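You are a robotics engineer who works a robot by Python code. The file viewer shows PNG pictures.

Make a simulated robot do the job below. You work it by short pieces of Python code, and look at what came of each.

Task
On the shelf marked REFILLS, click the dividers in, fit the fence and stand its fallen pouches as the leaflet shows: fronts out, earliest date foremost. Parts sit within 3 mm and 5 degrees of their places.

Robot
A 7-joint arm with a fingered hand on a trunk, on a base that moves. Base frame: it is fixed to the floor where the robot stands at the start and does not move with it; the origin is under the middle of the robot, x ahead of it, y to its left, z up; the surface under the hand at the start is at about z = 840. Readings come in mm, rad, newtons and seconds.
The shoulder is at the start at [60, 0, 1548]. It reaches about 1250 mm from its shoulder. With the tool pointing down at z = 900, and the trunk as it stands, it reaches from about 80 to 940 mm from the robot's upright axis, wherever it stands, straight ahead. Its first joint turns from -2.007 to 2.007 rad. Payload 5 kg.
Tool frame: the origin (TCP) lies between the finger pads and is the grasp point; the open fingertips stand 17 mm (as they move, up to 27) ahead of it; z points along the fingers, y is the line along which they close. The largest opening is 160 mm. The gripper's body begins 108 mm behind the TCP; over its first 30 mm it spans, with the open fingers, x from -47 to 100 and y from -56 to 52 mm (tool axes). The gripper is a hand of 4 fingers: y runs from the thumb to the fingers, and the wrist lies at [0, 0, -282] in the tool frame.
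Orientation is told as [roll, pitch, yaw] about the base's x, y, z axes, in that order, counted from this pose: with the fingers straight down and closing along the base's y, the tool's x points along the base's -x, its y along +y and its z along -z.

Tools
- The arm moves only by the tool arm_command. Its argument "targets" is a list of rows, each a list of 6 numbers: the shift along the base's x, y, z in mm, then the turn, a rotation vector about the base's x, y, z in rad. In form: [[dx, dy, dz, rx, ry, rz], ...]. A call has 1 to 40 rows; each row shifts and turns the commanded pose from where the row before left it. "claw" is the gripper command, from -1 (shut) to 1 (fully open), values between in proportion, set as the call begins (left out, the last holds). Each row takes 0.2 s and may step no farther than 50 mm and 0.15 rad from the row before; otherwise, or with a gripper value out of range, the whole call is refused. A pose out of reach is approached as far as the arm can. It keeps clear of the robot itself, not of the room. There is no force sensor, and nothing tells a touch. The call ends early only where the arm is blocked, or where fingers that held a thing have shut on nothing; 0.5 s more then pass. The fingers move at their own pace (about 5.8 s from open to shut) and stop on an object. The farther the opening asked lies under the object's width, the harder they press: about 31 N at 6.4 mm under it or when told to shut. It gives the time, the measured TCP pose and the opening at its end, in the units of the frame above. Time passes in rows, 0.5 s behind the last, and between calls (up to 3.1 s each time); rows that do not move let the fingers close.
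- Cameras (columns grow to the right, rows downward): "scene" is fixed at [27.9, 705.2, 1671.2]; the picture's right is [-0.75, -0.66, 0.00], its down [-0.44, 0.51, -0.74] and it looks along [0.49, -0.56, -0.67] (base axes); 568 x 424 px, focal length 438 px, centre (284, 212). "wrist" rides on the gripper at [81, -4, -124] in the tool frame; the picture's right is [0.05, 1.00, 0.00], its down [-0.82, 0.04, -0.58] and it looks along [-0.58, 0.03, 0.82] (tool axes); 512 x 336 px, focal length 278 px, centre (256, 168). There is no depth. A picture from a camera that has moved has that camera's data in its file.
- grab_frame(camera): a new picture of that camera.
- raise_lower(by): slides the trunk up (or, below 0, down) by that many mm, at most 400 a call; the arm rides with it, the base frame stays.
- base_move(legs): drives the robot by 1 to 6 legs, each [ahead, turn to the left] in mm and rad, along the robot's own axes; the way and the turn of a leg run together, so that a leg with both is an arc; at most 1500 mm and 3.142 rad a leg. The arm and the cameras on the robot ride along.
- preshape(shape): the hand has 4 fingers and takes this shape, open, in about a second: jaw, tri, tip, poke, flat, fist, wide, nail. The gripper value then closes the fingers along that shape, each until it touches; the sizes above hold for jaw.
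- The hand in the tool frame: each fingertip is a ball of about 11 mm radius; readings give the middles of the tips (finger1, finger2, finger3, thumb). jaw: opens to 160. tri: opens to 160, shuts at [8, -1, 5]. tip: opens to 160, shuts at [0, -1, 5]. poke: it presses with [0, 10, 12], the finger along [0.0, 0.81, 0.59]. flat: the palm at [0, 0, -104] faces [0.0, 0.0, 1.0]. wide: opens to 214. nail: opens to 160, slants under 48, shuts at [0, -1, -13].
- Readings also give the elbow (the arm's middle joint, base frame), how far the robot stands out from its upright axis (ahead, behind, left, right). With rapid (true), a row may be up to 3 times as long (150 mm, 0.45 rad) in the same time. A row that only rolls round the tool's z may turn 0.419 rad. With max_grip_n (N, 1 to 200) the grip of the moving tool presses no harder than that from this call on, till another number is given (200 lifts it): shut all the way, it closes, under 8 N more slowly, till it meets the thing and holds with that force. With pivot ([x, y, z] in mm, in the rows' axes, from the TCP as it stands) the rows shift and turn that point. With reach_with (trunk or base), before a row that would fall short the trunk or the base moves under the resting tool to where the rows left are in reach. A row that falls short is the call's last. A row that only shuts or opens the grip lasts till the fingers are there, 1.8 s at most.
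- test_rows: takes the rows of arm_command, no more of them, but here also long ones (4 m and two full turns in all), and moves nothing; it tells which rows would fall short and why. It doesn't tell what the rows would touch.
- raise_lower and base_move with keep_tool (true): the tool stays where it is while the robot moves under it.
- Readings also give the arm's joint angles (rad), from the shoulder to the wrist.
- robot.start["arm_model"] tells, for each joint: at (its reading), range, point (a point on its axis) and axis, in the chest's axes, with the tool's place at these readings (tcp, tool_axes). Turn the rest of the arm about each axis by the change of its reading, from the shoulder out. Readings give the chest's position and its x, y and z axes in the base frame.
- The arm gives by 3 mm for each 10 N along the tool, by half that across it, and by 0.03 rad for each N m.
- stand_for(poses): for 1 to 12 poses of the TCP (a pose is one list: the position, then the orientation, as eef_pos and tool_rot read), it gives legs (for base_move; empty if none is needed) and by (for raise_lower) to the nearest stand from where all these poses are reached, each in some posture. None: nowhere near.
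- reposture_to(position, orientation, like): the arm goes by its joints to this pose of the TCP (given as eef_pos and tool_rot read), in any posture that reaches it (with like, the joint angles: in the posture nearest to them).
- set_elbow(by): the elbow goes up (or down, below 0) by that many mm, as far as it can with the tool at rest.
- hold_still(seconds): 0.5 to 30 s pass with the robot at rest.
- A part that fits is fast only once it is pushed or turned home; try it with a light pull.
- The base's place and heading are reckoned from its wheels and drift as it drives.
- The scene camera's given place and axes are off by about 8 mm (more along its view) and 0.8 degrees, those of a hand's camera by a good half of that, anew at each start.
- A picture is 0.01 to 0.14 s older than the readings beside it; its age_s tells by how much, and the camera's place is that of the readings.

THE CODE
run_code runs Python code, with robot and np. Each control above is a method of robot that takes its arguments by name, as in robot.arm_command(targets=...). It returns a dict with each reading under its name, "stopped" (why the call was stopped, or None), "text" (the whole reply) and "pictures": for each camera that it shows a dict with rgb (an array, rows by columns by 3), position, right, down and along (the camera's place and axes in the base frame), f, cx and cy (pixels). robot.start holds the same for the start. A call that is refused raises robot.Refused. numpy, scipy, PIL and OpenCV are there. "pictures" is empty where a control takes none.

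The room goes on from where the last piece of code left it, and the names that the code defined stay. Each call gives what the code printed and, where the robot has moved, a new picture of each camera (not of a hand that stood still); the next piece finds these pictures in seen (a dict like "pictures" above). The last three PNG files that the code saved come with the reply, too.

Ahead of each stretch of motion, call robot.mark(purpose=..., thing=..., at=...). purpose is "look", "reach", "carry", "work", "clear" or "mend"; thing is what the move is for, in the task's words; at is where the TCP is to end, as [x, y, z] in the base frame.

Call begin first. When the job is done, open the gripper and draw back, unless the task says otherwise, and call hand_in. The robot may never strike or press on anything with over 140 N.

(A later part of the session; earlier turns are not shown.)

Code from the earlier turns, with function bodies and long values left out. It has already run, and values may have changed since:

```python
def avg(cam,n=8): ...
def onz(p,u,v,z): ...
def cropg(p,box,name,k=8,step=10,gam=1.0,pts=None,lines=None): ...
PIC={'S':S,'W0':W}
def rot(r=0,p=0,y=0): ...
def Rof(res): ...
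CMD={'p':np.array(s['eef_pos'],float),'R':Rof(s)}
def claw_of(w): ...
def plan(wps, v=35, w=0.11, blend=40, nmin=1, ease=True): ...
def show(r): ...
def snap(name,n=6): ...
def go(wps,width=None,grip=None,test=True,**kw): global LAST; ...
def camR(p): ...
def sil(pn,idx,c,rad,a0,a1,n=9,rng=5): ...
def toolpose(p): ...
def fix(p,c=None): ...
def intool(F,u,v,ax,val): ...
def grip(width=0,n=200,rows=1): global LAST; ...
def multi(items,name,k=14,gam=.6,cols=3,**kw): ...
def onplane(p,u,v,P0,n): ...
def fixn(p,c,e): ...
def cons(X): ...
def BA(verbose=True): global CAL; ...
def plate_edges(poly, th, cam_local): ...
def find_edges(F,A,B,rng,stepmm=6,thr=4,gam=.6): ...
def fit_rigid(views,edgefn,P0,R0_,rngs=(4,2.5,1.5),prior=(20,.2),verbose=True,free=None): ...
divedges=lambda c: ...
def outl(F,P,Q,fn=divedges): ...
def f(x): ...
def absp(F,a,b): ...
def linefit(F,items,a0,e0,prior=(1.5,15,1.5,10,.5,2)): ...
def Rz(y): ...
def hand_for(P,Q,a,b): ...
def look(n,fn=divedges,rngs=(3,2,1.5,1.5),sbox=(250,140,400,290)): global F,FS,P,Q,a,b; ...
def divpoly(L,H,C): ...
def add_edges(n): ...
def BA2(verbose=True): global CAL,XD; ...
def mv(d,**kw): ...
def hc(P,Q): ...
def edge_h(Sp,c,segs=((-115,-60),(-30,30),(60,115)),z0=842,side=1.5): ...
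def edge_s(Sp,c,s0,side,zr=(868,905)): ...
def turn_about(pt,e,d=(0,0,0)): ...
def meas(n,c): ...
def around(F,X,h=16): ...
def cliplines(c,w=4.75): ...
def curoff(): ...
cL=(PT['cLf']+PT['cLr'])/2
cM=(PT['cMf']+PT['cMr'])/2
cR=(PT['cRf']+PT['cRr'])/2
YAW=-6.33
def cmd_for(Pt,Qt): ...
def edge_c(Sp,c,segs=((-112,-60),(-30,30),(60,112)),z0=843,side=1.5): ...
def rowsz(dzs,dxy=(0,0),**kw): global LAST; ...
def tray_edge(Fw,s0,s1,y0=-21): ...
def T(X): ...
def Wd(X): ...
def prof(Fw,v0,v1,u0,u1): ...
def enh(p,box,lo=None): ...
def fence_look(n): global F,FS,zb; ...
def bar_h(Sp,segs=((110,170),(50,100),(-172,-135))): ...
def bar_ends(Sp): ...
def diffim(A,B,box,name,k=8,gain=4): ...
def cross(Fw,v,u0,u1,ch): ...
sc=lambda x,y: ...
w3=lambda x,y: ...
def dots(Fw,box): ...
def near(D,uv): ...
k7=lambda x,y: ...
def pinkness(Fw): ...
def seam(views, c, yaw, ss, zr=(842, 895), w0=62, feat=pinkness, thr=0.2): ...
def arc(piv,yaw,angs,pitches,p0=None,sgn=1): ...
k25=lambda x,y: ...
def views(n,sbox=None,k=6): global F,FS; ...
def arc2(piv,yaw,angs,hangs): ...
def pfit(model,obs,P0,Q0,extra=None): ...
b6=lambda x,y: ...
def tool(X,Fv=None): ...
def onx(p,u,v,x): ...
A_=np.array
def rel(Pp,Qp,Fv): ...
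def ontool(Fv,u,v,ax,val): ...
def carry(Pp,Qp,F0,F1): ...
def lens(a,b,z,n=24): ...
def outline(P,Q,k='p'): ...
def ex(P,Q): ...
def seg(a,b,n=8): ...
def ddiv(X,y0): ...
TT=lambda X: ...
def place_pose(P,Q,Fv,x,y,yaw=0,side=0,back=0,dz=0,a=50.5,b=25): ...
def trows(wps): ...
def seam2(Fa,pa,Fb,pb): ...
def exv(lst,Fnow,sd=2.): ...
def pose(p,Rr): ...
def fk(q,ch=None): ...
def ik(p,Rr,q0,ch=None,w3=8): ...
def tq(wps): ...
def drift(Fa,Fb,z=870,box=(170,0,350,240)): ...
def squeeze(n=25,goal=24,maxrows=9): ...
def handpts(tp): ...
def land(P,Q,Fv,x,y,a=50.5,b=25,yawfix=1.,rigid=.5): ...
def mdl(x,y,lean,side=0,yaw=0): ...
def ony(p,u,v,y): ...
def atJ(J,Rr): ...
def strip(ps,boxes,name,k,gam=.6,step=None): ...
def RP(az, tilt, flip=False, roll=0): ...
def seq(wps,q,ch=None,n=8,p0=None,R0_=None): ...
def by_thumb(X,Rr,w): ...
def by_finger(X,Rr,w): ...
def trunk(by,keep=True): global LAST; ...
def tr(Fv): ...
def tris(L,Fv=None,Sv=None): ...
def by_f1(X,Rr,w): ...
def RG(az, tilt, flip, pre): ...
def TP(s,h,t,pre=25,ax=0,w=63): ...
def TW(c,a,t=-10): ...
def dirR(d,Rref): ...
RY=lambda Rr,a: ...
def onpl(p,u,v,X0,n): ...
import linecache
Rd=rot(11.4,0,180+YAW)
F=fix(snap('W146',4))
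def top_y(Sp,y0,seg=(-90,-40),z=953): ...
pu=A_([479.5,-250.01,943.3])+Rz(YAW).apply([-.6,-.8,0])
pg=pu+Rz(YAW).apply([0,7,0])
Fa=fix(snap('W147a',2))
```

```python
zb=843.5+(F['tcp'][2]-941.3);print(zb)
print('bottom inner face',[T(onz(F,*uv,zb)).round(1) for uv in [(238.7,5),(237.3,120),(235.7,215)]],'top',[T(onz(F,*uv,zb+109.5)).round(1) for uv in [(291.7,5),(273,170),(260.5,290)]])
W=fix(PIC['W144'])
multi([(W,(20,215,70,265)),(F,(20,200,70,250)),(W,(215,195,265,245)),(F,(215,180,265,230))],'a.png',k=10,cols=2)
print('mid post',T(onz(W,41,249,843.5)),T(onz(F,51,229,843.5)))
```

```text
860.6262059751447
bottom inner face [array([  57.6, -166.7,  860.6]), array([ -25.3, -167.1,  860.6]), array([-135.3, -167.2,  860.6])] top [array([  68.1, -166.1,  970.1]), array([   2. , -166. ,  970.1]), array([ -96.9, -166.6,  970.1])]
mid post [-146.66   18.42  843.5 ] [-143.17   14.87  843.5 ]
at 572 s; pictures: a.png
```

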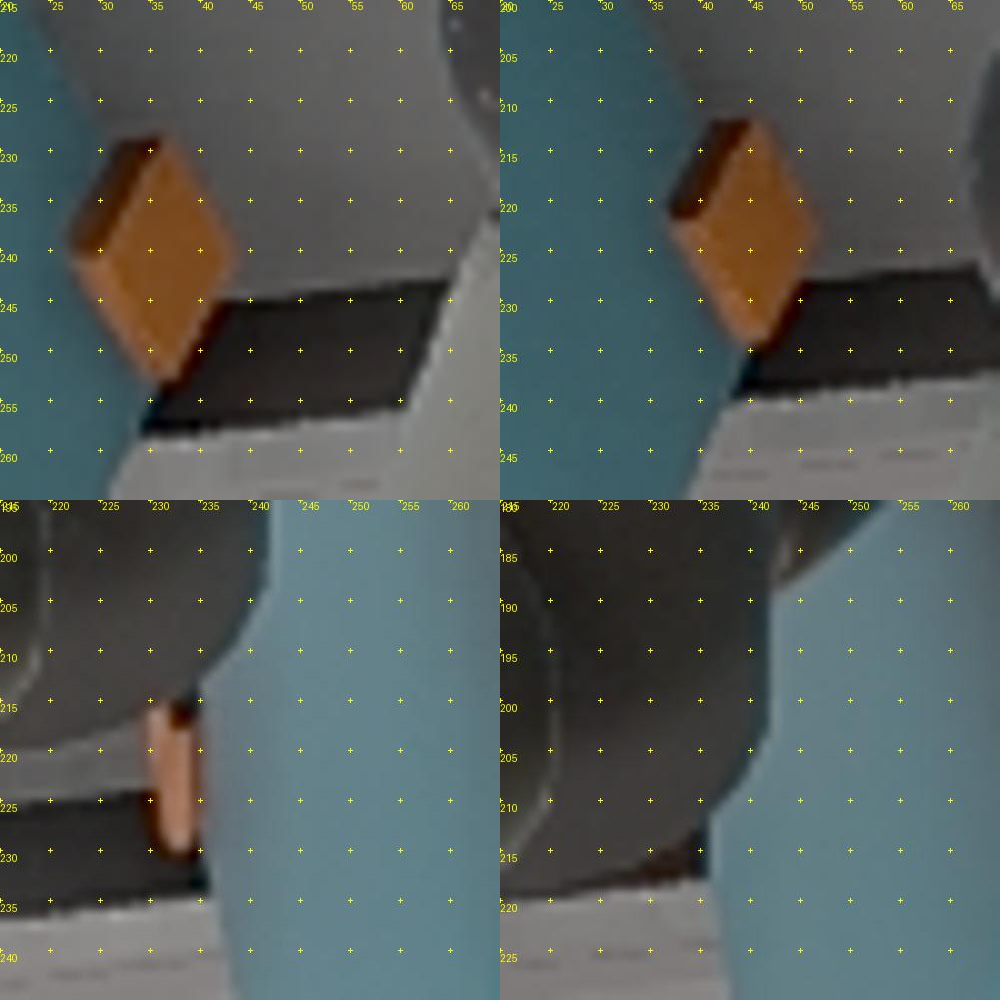

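```python
Rd2=rot(10.15,0,180+YAW)
go([(CMD['p']+Rz(YAW).apply([0,.3,0]),Rd2)],nmin=2)
F=fix(snap('W148',3));PIC['S148']=avg('scene',4);FS=fix(PIC['S148'])
zb=843.5+(F['tcp'][2]-941.3);print(zb,T(F['tcp']),edge_c(PIC['S148'],cR,z0=855),edge_s(PIC['S148'],cR,140,1.5))
def blue_edge(Fv,v,u0=225,u1=250):
    a=Fv['rgb'][v-2:v+3,u0:u1].astype(float).mean(0);g=(a[:,2]+a[:,1])/2-a[:,0];h=(g[:4].mean()+g[-4:].mean())/2;i=np.argmax(g>h);return u0+i-1+(h-g[i-1])/(g[i]-g[i-1])+.5
for Fv,z in ((fix(PIC['W142']),843.5),(fix(PIC['W143']),843.5),(fix(PIC['W144']),843.5),(fix(PIC['W147']),860.6),(F,zb)): print([T(onz(Fv,blue_edge(Fv,v,*((212,236) if Fv['tcp'][2]>965 else (225,250))),v,z)).round(1) for v in (5,60,118)])
multi([(fix(PIC['W144']),(215,195,265,245)),(F,(215,180,265,230)),(FS,(340,150,365,175)),(FS,(410,190,435,215))],'a.png',k=10,cols=2)
```

```text
t 572.3 pos [475.5, -253.9, 958.0] rpy [ 10.54  -0.29 173.78] w 0.4 stop None
   cmd [ 478.85 -250.44  960.3 ] [ 10.15   0.   173.67] q [0.627, 1.377, 0.264, 1.789, 1.349, -0.435, -0.25] elbow [388.7, -285.1, 1681.7] chest [-81.6, -1.1, 1626.8]
859.977529041335 [  -1.1  -164.89  957.78] [862.8, 862.1, 863.9] [138.75, 137.25]
[array([  51.8, -165. ,  843.5]), array([  12.2, -164.8,  843.5]), array([ -40.2, -165. ,  843.5])]
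[array([  59.1, -164.8,  843.5]), array([  25.5, -164.9,  843.5]), array([ -18.9, -164.7,  843.5])]
[array([  58.4, -163.3,  843.5]), array([  24.4, -163.4,  843.5]), array([ -20.5, -163.3,  843.5])]
[array([  57.6, -167. ,  860.6]), array([  22.7, -167.1,  860.6]), array([ -23.5, -167. ,  860.6])]
[array([  56.1, -164.1,  860. ]), array([  21.2, -164.2,  860. ]), array([ -25., -164.,  860.])]
at 572 s; pictures: scene, wrist, a.png
```

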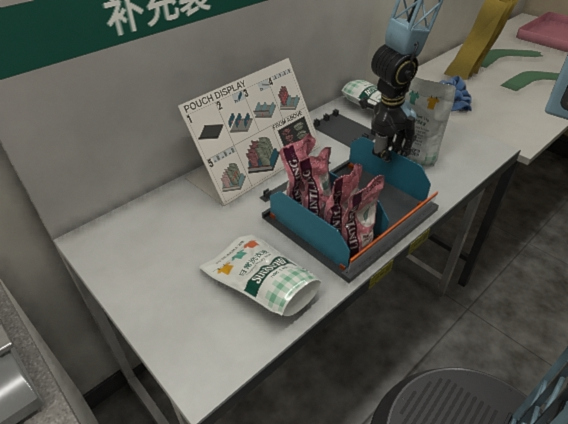

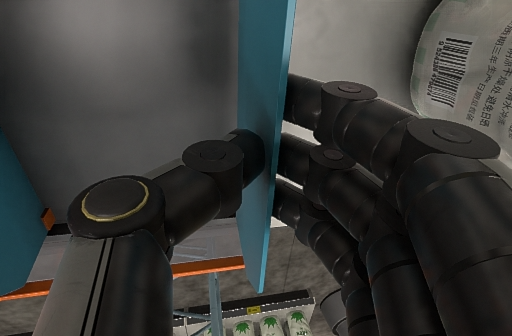

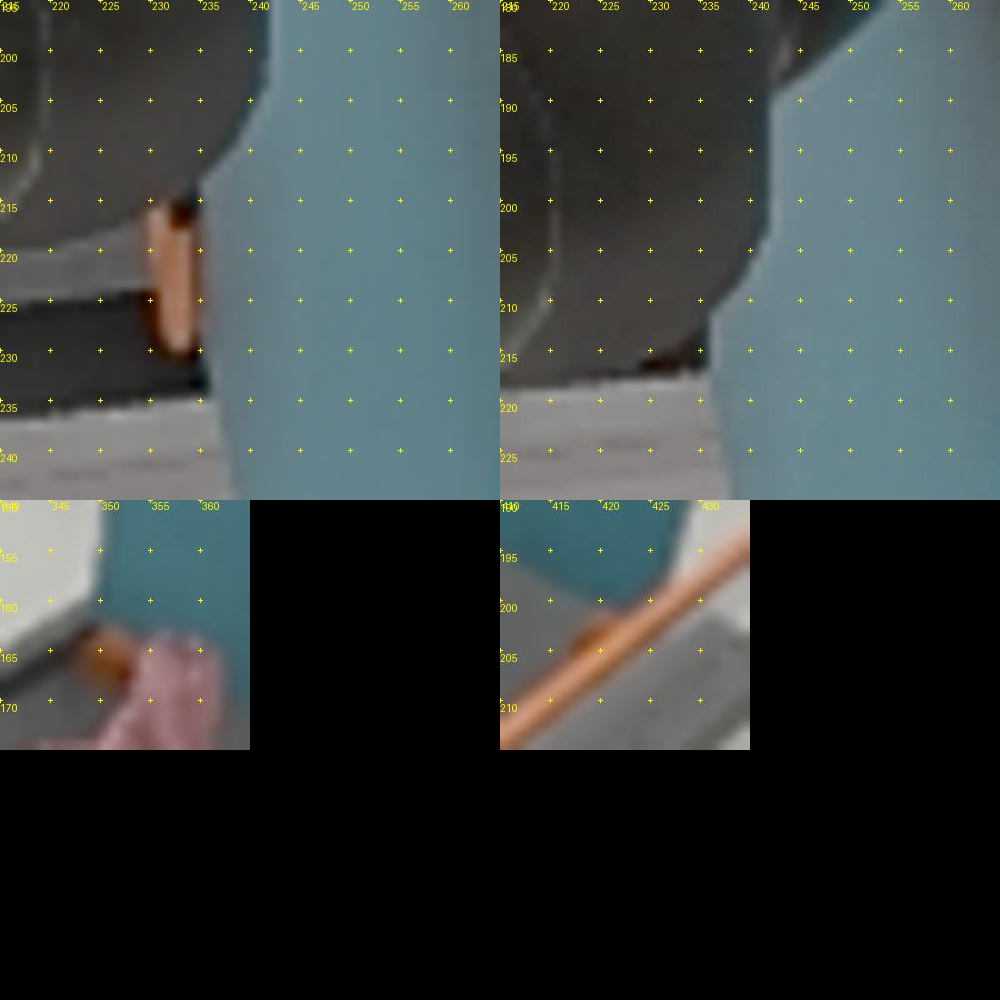

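```python
import inspect, linecache
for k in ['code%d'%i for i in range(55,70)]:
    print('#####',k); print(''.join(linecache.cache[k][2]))
views('149',sbox=(250,60,470,260),k=5)
```

```text
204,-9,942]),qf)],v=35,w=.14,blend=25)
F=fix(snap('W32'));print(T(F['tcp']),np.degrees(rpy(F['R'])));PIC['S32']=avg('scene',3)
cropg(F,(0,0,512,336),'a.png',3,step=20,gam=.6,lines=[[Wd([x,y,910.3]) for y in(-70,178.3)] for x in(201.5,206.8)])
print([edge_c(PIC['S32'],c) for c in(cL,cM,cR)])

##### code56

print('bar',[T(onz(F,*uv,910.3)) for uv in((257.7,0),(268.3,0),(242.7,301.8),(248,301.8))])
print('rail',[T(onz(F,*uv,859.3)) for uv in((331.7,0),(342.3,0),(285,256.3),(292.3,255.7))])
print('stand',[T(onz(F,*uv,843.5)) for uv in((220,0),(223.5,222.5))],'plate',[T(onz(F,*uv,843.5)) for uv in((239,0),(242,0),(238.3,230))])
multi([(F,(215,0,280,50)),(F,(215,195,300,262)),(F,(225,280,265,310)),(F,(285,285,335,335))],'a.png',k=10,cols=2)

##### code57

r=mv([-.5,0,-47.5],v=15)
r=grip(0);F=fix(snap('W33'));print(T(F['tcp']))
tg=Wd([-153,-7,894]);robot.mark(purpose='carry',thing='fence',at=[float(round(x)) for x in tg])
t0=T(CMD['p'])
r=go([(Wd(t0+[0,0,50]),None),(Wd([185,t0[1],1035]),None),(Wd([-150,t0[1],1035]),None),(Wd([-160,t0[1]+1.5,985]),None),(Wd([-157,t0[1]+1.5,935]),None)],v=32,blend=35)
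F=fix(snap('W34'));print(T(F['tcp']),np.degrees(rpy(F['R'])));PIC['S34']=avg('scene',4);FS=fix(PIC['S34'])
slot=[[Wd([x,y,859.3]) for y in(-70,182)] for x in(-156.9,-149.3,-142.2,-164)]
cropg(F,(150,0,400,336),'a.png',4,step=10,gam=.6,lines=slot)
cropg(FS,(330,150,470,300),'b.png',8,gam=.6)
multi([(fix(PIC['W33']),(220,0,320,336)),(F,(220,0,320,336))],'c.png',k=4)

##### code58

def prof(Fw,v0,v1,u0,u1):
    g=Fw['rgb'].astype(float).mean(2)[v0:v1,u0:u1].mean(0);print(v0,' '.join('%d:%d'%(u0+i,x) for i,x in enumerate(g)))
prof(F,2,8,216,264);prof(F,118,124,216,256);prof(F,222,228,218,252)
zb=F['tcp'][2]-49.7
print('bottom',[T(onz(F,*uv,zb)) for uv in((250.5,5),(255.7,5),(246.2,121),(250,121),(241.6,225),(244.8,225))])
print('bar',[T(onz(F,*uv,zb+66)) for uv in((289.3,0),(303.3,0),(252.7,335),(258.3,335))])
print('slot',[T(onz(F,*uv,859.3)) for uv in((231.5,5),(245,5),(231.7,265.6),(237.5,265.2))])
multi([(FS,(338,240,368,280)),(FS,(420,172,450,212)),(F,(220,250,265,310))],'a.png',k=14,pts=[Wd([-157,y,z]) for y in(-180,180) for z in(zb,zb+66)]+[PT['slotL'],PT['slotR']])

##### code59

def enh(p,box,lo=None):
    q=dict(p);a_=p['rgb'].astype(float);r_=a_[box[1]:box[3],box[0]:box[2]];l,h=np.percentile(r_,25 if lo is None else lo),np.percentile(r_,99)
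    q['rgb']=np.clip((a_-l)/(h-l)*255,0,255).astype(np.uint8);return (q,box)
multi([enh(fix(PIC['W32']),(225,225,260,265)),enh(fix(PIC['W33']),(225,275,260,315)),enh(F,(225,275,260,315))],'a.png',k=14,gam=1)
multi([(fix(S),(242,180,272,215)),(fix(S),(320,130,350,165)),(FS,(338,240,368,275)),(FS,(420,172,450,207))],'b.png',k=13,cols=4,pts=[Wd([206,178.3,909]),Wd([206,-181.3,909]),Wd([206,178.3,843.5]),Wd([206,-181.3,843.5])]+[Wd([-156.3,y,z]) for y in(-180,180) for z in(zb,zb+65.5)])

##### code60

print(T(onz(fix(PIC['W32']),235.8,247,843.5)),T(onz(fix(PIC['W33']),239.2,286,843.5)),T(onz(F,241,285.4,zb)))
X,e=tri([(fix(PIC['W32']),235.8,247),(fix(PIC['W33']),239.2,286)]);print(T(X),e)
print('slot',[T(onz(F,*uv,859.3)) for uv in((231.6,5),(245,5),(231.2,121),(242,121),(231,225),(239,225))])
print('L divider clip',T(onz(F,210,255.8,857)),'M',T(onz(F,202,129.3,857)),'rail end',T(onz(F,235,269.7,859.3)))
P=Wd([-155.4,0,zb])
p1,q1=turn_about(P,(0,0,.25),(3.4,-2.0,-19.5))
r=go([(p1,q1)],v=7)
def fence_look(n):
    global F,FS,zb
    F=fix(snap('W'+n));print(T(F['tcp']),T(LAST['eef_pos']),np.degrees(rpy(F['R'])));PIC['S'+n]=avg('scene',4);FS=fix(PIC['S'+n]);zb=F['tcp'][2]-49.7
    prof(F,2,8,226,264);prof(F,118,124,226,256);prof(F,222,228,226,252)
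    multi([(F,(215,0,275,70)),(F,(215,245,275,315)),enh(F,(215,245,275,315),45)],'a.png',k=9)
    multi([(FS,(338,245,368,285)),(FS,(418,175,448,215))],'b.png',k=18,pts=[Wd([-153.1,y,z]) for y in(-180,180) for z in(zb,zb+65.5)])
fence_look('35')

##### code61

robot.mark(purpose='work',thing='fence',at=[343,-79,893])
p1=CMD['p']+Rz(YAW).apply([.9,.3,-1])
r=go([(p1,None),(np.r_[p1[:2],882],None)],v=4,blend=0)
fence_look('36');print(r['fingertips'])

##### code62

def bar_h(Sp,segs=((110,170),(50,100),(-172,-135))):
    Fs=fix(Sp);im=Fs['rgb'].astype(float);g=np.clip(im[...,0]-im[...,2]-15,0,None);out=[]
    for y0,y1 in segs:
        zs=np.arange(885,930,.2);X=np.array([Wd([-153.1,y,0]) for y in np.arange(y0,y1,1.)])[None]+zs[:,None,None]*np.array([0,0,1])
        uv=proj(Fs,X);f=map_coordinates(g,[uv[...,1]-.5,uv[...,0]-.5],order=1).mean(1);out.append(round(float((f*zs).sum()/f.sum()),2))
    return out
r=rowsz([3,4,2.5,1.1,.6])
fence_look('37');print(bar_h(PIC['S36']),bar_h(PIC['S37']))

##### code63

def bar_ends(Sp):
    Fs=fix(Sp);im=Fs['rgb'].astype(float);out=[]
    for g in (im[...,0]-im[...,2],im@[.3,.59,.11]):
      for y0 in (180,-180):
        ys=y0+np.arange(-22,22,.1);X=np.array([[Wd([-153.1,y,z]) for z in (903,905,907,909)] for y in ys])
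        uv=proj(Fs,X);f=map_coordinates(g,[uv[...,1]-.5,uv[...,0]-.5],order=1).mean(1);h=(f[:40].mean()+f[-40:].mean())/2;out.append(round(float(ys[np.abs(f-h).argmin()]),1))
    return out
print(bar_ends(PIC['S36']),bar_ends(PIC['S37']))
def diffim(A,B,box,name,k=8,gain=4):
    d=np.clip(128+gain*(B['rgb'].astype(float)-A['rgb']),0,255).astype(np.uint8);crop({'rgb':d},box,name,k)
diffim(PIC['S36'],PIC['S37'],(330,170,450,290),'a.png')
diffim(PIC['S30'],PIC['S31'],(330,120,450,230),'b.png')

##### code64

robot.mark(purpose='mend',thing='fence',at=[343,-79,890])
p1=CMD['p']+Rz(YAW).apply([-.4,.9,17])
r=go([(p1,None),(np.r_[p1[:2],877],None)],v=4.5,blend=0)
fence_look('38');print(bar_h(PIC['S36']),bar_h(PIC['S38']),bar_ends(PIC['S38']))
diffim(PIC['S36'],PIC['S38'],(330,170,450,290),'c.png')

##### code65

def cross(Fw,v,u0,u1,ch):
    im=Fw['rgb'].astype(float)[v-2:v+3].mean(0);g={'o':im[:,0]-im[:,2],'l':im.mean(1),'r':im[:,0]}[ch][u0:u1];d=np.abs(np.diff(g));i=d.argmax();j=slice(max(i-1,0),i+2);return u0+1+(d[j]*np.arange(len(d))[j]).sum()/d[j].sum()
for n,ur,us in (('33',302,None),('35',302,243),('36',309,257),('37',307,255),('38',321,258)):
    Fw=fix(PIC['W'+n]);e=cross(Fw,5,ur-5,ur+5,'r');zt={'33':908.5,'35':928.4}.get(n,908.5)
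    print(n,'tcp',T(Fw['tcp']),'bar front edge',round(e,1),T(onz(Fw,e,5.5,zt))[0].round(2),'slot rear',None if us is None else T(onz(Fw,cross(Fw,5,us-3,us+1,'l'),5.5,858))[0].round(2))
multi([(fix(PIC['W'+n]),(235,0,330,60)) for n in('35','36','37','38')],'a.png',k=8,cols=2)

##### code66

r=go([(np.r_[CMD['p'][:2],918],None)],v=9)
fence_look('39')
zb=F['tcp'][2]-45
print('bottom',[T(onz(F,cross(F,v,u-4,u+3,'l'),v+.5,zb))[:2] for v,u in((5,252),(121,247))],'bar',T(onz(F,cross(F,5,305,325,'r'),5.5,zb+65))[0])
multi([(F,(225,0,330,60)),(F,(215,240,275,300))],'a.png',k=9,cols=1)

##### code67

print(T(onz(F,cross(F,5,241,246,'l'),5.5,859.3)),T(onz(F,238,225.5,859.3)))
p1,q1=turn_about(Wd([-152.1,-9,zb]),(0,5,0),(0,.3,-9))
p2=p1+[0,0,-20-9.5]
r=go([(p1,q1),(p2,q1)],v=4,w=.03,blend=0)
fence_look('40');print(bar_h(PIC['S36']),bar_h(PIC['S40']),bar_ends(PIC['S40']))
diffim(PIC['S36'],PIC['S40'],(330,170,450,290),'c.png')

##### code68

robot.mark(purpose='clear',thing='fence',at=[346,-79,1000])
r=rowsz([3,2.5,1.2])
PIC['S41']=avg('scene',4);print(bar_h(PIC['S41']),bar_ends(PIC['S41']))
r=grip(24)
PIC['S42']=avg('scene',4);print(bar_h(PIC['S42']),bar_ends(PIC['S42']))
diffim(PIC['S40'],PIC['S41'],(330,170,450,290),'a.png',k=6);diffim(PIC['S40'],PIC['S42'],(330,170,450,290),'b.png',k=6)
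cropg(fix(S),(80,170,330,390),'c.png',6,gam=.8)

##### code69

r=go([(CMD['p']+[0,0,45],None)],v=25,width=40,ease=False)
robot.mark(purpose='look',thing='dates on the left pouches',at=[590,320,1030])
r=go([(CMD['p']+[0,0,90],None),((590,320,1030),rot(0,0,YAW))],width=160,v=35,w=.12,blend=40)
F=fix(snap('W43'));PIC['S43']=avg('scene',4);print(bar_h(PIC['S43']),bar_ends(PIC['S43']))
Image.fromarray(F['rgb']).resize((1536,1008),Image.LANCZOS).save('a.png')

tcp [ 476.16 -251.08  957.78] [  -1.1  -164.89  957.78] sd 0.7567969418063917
at 572 s; pictures: b.png, a.png
```

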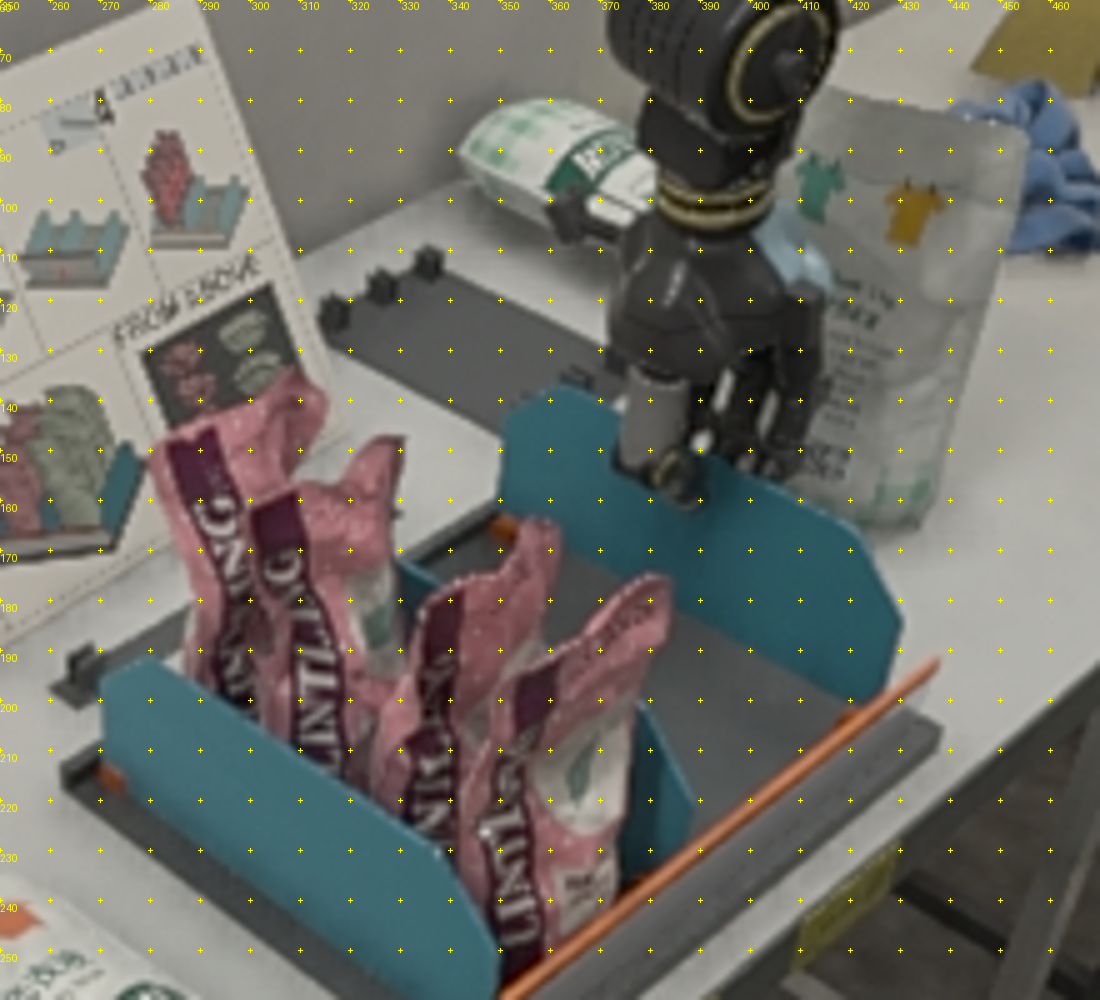

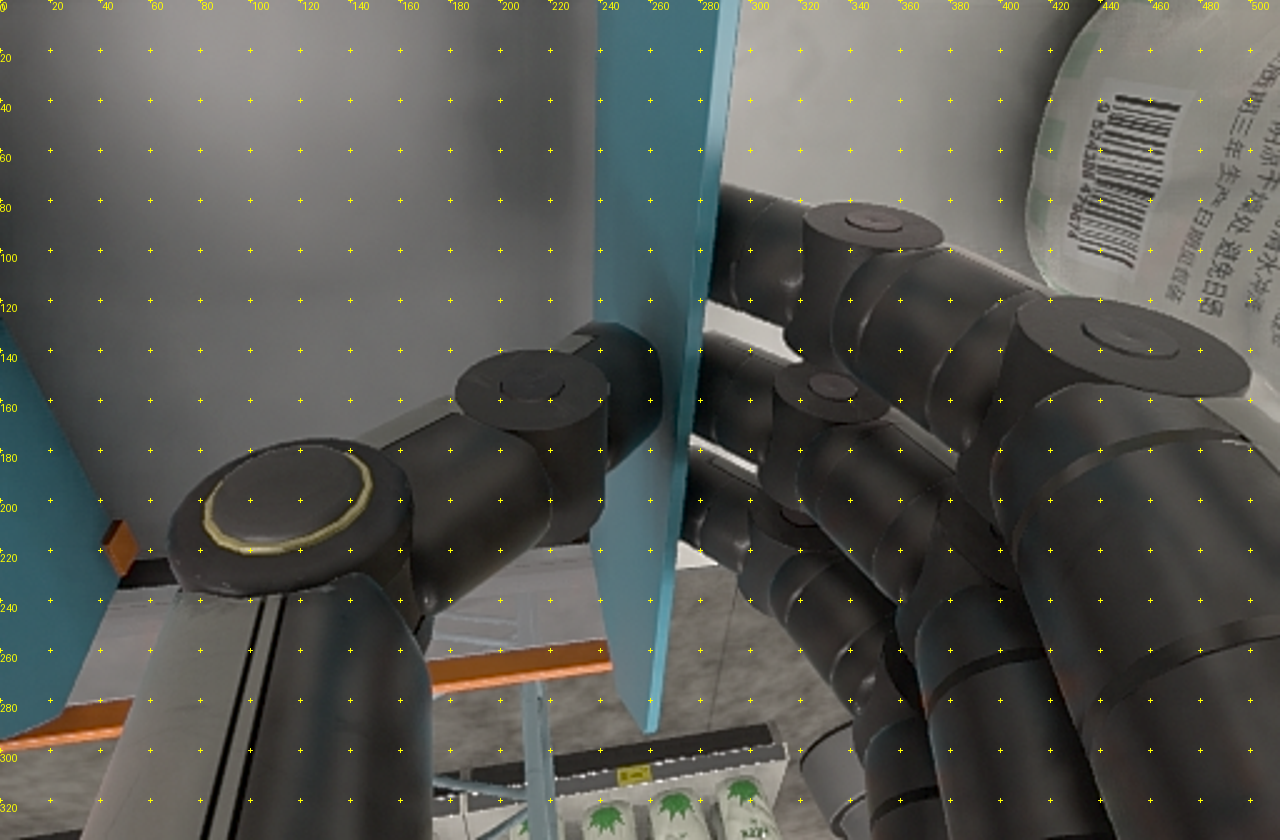

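```python
robot.mark(purpose='mend',thing='right divider',at=[477,-251,940])
p1=CMD['p']+Rz(YAW).apply([.6,0,-1])
r=go([(p1,None),(np.r_[p1[:2],949],None)],v=4,blend=0)
F=fix(snap('W150',3));PIC['S150']=avg('scene',4);FS=fix(PIC['S150'])
print(T(F['tcp']),F['tcp']-CMD['p'],edge_c(PIC['S150'],cR,z0=850),edge_s(PIC['S150'],cR,140,1.5))
```

```text
t 573.7 pos [475.5, -253.3, 946.2] rpy [ 10.43  -0.29 173.78] w 0.4 stop None
   cmd [ 479.44 -250.51  949.  ] [ 10.15   0.   173.67] q [0.625, 1.4, 0.26, 1.768, 1.342, -0.433, -0.244] elbow [390.6, -279.6, 1669.9] chest [-81.7, -1.1, 1626.8]
[  -0.77 -164.99  945.67] [-2.97 -0.71 -3.33] [850.6, 851.1, 852.4] [139.0, 137.25]
at 574 s; pictures: scene, wrist
```

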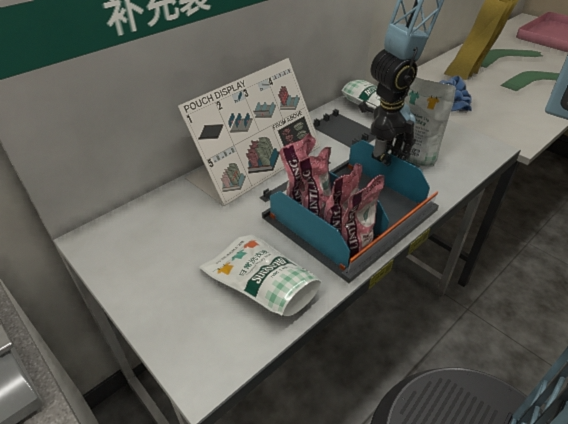

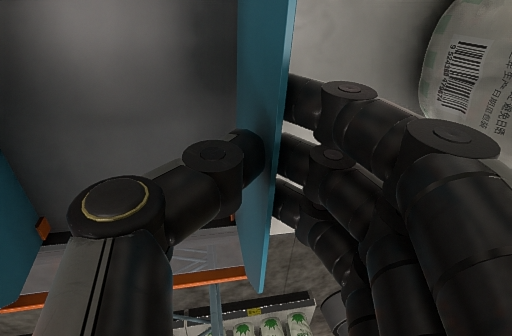

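```python
r=go([(np.r_[CMD['p'][:2],925],None)],v=4,blend=0)
F=fix(snap('W151',3));PIC['S151']=avg('scene',4);FS=fix(PIC['S151'])
print(T(F['tcp']),F['tcp']-CMD['p'],edge_c(PIC['S151'],cR),edge_s(PIC['S151'],cR,140,1.5),top_y(PIC['S151'],-170,(-98,-70)),top_y(PIC['S151'],-170,(70,98)))
```

```text
t 575.4 pos [475.3, -251.1, 937.0] rpy [ 10.6   -0.11 173.78] w 3.1 stop None
   cmd [ 479.44 -250.51  925.  ] [ 10.15   0.   173.67] q [0.618, 1.422, 0.257, 1.747, 1.333, -0.433, -0.236] elbow [395.4, -280.0, 1657.8] chest [-82.7, -0.3, 1627.2]
[  -0.77 -164.19  936.22] [-2.88  0.09 11.22] [843.0, 844.9, 843.1] [139.0, 137.0] -158.5 -161.4
at 575 s; pictures: scene, wrist
```

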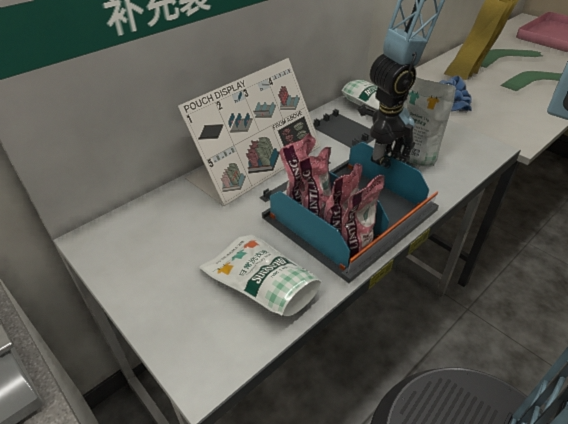

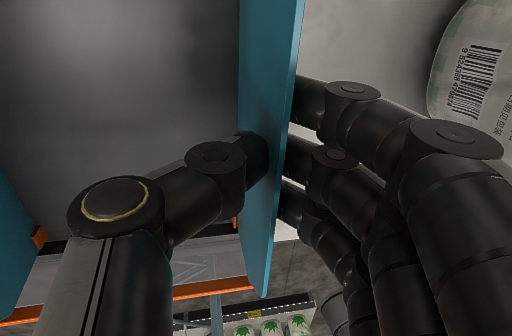

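```python
r=rowsz([4,5,4,2,1])
F=fix(snap('W152',3));PIC['S152']=avg('scene',4);FS=fix(PIC['S152'])
print(T(F['tcp']),F['tcp']-CMD['p'],edge_c(PIC['S152'],cR),edge_s(PIC['S152'],cR,140,1.5),top_y(PIC['S152'],-170,(-98,-70)),top_y(PIC['S152'],-170,(70,98)))
for k in ('S149','S150','S151','S152','S43'):
    print(k,top_y(PIC[k],-170,(-98,-70)),top_y(PIC[k],-170,(70,98)))
print(r['fingertips'])
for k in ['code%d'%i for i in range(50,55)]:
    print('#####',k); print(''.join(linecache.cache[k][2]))
```

```text
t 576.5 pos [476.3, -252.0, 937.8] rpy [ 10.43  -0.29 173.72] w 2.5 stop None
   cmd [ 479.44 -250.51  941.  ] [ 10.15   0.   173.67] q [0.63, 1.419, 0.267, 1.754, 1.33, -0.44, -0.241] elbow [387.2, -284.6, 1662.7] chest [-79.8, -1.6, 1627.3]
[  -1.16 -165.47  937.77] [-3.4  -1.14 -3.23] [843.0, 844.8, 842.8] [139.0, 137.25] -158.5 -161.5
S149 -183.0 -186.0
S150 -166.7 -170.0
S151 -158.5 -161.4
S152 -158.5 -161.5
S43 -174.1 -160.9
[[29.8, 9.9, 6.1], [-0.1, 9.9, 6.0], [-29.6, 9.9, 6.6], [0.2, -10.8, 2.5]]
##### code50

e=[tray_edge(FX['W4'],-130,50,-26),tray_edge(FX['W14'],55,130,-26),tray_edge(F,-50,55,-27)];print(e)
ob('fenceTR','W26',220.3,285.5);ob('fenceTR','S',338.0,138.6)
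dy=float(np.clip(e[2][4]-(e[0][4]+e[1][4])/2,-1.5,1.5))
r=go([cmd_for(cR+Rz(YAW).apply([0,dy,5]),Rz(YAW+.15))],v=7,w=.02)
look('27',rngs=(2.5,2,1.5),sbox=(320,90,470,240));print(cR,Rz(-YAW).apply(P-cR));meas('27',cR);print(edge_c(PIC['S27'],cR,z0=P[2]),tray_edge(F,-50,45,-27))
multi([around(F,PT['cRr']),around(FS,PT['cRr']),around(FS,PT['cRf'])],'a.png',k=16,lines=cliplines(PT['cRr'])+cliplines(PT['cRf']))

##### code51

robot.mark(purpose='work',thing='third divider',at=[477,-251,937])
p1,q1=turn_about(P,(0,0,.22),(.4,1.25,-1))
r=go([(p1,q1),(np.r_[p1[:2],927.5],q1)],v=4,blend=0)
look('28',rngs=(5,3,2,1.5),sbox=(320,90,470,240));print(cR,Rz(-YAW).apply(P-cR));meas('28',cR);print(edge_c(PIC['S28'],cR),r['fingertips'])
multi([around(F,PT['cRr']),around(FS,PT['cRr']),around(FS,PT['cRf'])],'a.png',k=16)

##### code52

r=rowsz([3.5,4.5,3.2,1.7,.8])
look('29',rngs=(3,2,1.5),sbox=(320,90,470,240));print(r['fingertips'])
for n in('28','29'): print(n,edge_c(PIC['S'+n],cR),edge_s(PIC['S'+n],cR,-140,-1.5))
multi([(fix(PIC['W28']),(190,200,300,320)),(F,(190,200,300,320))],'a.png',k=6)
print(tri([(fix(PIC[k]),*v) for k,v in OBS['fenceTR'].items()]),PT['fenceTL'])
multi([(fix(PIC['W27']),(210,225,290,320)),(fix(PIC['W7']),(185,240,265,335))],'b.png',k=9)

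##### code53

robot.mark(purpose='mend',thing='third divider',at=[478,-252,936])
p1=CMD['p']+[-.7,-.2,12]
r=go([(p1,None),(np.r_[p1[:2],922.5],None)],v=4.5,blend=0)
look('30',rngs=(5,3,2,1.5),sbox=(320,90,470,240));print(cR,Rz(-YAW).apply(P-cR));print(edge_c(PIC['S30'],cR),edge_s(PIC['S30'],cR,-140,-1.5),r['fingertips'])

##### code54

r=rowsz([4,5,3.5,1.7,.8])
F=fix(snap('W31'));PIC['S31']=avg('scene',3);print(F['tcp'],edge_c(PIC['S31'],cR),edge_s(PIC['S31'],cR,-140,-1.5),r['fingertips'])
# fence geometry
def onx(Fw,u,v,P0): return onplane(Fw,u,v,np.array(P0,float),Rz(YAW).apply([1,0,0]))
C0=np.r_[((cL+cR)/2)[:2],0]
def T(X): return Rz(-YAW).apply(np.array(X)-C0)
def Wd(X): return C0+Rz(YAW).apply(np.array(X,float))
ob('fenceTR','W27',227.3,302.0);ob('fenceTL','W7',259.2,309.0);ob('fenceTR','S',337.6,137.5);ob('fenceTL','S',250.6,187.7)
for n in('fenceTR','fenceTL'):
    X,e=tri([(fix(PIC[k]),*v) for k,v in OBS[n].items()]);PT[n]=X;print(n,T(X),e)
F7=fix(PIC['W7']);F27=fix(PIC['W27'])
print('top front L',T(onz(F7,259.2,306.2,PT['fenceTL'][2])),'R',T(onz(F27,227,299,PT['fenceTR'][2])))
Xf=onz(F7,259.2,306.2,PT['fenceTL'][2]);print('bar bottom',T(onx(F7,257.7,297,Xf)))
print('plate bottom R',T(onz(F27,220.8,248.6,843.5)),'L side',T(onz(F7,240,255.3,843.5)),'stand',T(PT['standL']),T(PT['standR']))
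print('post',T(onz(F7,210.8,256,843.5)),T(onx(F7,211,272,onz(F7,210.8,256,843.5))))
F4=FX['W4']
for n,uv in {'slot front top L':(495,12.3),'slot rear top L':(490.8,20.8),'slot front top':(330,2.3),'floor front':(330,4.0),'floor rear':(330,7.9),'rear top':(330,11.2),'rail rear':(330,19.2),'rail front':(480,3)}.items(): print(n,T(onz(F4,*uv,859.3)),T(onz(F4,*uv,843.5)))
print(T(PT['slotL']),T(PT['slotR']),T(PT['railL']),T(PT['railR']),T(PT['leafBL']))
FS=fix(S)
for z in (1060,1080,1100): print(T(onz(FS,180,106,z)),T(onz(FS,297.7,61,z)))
at 577 s; pictures: scene, wrist
```

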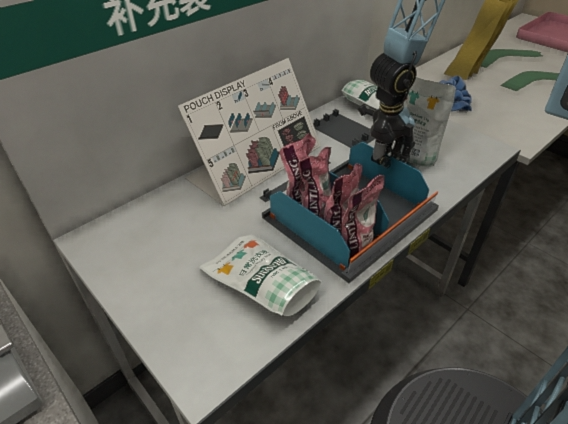

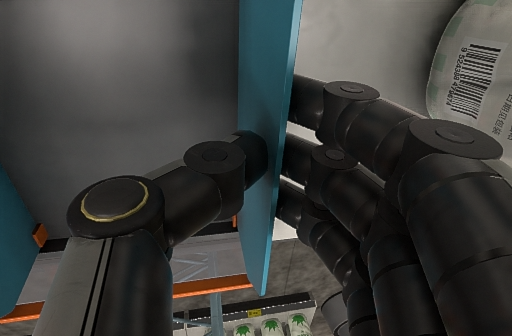

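```python
r=rowsz([1.2,.9])
F=fix(snap('W153',3));PIC['S153']=avg('scene',4);FS=fix(PIC['S153'])
print(T(F['tcp']),F['tcp']-CMD['p'],edge_c(PIC['S153'],cR),edge_s(PIC['S153'],cR,140,1.5),top_y(PIC['S153'],-170,(-98,-70)),top_y(PIC['S153'],-170,(70,98)))
print(r['fingertips'])
print([(k,top_y(PIC[k],-170,(-98,-70)),top_y(PIC[k],-170,(70,98))) for k in PIC if k[0]=='S' and k[1:].isdigit() and int(k[1:])>125])
```

```text
t 577.2 pos [476.2, -252.6, 940.5] rpy [ 10.43  -0.29 173.72] w 1.9 stop None
   cmd [ 479.44 -250.51  943.1 ] [ 10.15   0.   173.67] q [0.63, 1.414, 0.267, 1.756, 1.337, -0.44, -0.248] elbow [385.8, -287.6, 1663.5] chest [-80.2, -1.8, 1627.6]
[   0.09 -165.51  941.62] [-2.17 -1.32 -1.48] [846.3, 847.4, 845.6] [139.0, 136.75] -163.8 -167.9
[[29.8, 9.9, 6.1], [-0.1, 9.9, 6.0], [-29.6, 9.9, 6.6], [0.2, -10.8, 2.5]]
[('S126', -185.2, -162.7), ('S127', -162.3, -161.4), ('S128', -162.3, -161.4), ('S129', -162.3, -161.4), ('S130', -162.3, -161.4), ('S131', -159.8, -161.3), ('S132', -159.8, -161.3), ('S133', -162.2, -162.9), ('S134', -162.4, -162.4), ('S135', -162.2, -162.4), ('S136', -158.2, -158.1), ('S137', -169.9, -170.8), ('S138', -169.9, -170.8), ('S139', -167.4, -170.4), ('S140', -166.5, -170.4), ('S141', -166.1, -170.3), ('S142', -165.0, -169.4), ('S143', -157.5, -159.8), ('S144', -157.5, -161.1), ('S145', -151.7, -153.4), ('S146', -151.7, -153.4), ('S147', -182.2, -184.2), ('S148', -183.0, -186.0), ('S149', -183.0, -186.0), ('S150', -166.7, -170.0), ('S151', -158.5, -161.4), ('S152', -158.5, -161.5), ('S153', -163.8, -167.9)]
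at 577 s; pictures: scene, wrist
```

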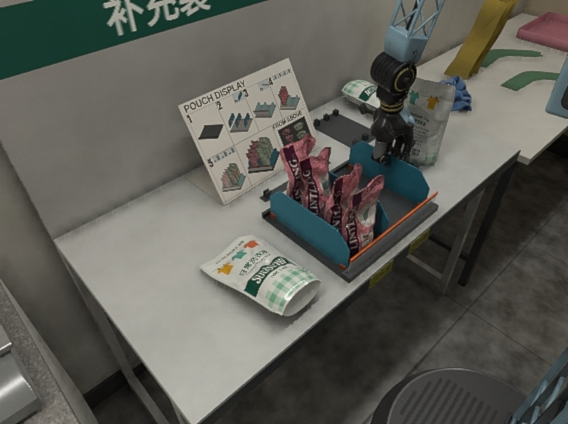

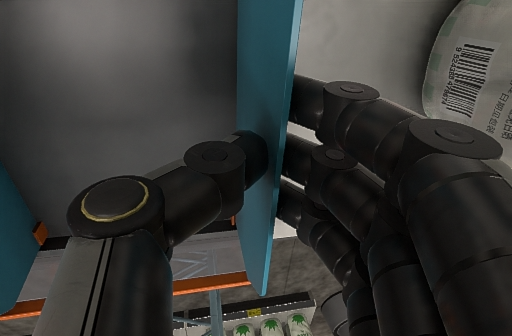

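```python
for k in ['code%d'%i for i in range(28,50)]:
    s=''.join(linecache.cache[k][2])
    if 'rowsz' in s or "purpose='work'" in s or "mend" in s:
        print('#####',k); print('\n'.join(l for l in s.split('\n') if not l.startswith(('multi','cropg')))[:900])
for n in range(8,43):
    k='W%d'%n
    if k in PIC:
        Fw=fix(PIC[k]);s='S%d'%n
        print(k,T(Fw['tcp']).round(1),[edge_c(PIC[s],c) for c in (cL,cM,cR)] if s in PIC else '', Fw.get('w'))
print(Fw.keys())
```

```text
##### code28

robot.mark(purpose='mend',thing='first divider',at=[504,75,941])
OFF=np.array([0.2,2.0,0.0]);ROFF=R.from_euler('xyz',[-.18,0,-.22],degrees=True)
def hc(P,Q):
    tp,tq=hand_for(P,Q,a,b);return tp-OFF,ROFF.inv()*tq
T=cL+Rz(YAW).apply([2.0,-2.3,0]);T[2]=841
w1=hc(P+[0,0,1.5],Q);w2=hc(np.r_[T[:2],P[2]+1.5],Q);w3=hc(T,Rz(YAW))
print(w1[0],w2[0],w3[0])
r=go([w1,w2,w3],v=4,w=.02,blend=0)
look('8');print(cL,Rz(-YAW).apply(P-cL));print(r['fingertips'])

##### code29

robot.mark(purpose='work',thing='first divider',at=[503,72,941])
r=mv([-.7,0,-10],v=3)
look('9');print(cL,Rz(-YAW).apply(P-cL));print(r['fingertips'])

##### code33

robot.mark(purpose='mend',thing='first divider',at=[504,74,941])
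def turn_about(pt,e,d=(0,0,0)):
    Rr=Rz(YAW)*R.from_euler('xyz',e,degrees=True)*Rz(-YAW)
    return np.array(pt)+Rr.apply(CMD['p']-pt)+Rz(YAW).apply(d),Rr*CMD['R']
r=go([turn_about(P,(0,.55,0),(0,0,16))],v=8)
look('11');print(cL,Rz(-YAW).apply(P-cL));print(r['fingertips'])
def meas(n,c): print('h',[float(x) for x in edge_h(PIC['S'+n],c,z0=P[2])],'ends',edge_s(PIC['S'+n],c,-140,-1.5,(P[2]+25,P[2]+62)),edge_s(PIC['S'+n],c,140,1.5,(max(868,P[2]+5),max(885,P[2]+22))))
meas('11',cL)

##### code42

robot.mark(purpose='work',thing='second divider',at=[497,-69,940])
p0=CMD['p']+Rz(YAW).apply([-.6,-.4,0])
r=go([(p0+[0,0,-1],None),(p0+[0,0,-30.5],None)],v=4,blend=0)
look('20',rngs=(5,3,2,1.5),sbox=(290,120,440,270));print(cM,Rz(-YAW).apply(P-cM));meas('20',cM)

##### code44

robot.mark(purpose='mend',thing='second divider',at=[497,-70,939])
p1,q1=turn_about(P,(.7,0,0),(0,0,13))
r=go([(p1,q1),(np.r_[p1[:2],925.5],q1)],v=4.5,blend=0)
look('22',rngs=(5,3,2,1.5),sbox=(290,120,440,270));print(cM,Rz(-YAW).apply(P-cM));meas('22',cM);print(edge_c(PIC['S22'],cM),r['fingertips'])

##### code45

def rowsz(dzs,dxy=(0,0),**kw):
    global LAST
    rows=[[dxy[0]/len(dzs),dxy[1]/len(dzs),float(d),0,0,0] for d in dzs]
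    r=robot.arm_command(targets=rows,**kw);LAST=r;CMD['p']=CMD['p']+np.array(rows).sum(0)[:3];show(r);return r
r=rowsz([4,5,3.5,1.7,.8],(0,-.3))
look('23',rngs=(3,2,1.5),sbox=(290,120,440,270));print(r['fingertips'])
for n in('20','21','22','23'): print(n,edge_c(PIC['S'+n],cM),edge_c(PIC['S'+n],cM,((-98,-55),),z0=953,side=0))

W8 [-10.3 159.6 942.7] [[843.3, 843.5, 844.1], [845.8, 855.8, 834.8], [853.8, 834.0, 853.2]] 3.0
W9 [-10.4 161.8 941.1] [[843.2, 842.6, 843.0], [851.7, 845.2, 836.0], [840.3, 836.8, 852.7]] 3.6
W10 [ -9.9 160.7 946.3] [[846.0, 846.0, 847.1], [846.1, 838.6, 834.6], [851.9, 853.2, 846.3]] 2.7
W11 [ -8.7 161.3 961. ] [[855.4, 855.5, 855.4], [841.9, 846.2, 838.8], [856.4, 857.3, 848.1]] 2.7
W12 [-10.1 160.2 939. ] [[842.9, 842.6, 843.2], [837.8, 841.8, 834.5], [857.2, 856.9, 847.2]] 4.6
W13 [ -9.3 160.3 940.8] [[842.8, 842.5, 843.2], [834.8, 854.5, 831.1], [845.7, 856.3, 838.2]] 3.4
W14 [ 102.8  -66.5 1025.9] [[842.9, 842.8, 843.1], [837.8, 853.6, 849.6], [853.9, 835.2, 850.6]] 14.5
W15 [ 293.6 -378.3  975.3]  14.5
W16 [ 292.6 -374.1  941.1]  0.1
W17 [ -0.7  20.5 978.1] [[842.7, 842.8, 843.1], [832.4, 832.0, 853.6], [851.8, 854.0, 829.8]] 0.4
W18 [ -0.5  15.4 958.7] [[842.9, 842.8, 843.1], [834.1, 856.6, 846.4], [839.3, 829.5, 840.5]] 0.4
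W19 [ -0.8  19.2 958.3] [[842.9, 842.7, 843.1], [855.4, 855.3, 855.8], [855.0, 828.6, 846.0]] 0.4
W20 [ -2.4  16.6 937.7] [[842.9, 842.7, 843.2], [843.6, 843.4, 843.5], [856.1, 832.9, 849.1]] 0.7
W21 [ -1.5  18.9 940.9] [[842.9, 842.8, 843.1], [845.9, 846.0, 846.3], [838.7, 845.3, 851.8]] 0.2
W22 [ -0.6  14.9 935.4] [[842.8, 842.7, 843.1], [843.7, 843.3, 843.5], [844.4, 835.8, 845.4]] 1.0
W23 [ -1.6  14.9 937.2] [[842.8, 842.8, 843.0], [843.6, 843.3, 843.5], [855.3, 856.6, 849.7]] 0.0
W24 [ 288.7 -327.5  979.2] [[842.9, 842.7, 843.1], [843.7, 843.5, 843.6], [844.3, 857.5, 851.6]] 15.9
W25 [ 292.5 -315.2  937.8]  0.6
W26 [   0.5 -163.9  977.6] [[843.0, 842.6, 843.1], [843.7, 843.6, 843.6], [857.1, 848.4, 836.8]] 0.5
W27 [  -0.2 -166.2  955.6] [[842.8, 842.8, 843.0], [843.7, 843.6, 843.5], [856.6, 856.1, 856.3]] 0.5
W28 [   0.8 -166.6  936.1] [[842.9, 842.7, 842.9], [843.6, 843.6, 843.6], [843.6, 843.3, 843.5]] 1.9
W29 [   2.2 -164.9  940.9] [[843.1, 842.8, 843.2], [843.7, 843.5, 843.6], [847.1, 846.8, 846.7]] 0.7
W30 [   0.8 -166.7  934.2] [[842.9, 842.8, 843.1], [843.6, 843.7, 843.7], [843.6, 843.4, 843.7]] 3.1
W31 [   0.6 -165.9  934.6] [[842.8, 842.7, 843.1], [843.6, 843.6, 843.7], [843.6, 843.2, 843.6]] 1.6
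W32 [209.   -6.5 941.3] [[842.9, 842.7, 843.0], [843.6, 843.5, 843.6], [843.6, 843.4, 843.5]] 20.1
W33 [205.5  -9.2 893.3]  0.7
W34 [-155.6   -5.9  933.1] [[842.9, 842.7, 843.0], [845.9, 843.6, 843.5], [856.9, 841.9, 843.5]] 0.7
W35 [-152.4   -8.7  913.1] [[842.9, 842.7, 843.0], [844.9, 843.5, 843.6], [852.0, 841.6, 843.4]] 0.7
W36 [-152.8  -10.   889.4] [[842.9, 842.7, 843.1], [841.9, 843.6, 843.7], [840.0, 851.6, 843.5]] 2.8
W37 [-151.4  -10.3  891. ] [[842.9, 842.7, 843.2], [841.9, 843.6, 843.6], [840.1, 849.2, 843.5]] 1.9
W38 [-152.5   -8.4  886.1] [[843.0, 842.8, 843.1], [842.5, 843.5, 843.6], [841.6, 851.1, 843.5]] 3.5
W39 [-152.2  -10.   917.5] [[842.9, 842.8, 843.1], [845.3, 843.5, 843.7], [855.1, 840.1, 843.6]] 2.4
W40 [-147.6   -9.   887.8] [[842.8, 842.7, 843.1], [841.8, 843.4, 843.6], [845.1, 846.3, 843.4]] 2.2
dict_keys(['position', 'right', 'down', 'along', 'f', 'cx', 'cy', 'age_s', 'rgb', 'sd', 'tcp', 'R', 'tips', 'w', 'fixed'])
at 577 s; pictures: none, as the robot has not moved
```

```python
p1=CMD['p']+Rz(YAW).apply([.3,.4,14])
r=go([(p1,None),(np.r_[p1[:2],922.5],None)],v=4.5,blend=0)
def dlook(n):
    global F,FS
    F=fix(snap('W'+n,3));PIC['S'+n]=avg('scene',4);FS=fix(PIC['S'+n]);S_=PIC['S'+n]
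    print(n,T(F['tcp']),'off',F['tcp']-CMD['p'],edge_c(S_,cR),edge_s(S_,cR,140,1.5),top_y(S_,-170,(-98,-70)),top_y(S_,-170,(70,98)))
dlook('154')
r=rowsz([4,5,4.5,2.5,1.3])
dlook('155')
```

```text
t 580.1 pos [476.8, -251.8, 934.5] rpy [ 10.89  -0.17 173.78] w 3.7 stop None
   cmd [ 479.79 -250.14  922.5 ] [ 10.15   0.   173.67] q [0.621, 1.428, 0.26, 1.742, 1.33, -0.44, -0.236] elbow [392.2, -281.1, 1657.9] chest [-83.1, 0.1, 1628.1]
154 [   0.06 -164.74  934.65] off [-2.45 -0.92 12.15] [843.6, 845.2, 843.1] [138.75, 137.0] -160.4 -163.1
t 581.4 pos [476.8, -253.1, 938.9] rpy [ 10.49  -0.34 173.84] w 2.9 stop None
   cmd [ 479.79 -250.14  939.8 ] [ 10.15   0.   173.67] q [0.621, 1.417, 0.258, 1.751, 1.339, -0.433, -0.244] elbow [390.2, -278.9, 1662.0] chest [-80.7, -0.7, 1627.5]
155 [  -0.19 -166.84  938.83] off [-2.93 -2.98 -0.97] [845.2, 846.1, 843.7] [139.0, 137.0] -164.1 -167.2
at 581 s; pictures: scene, wrist
```

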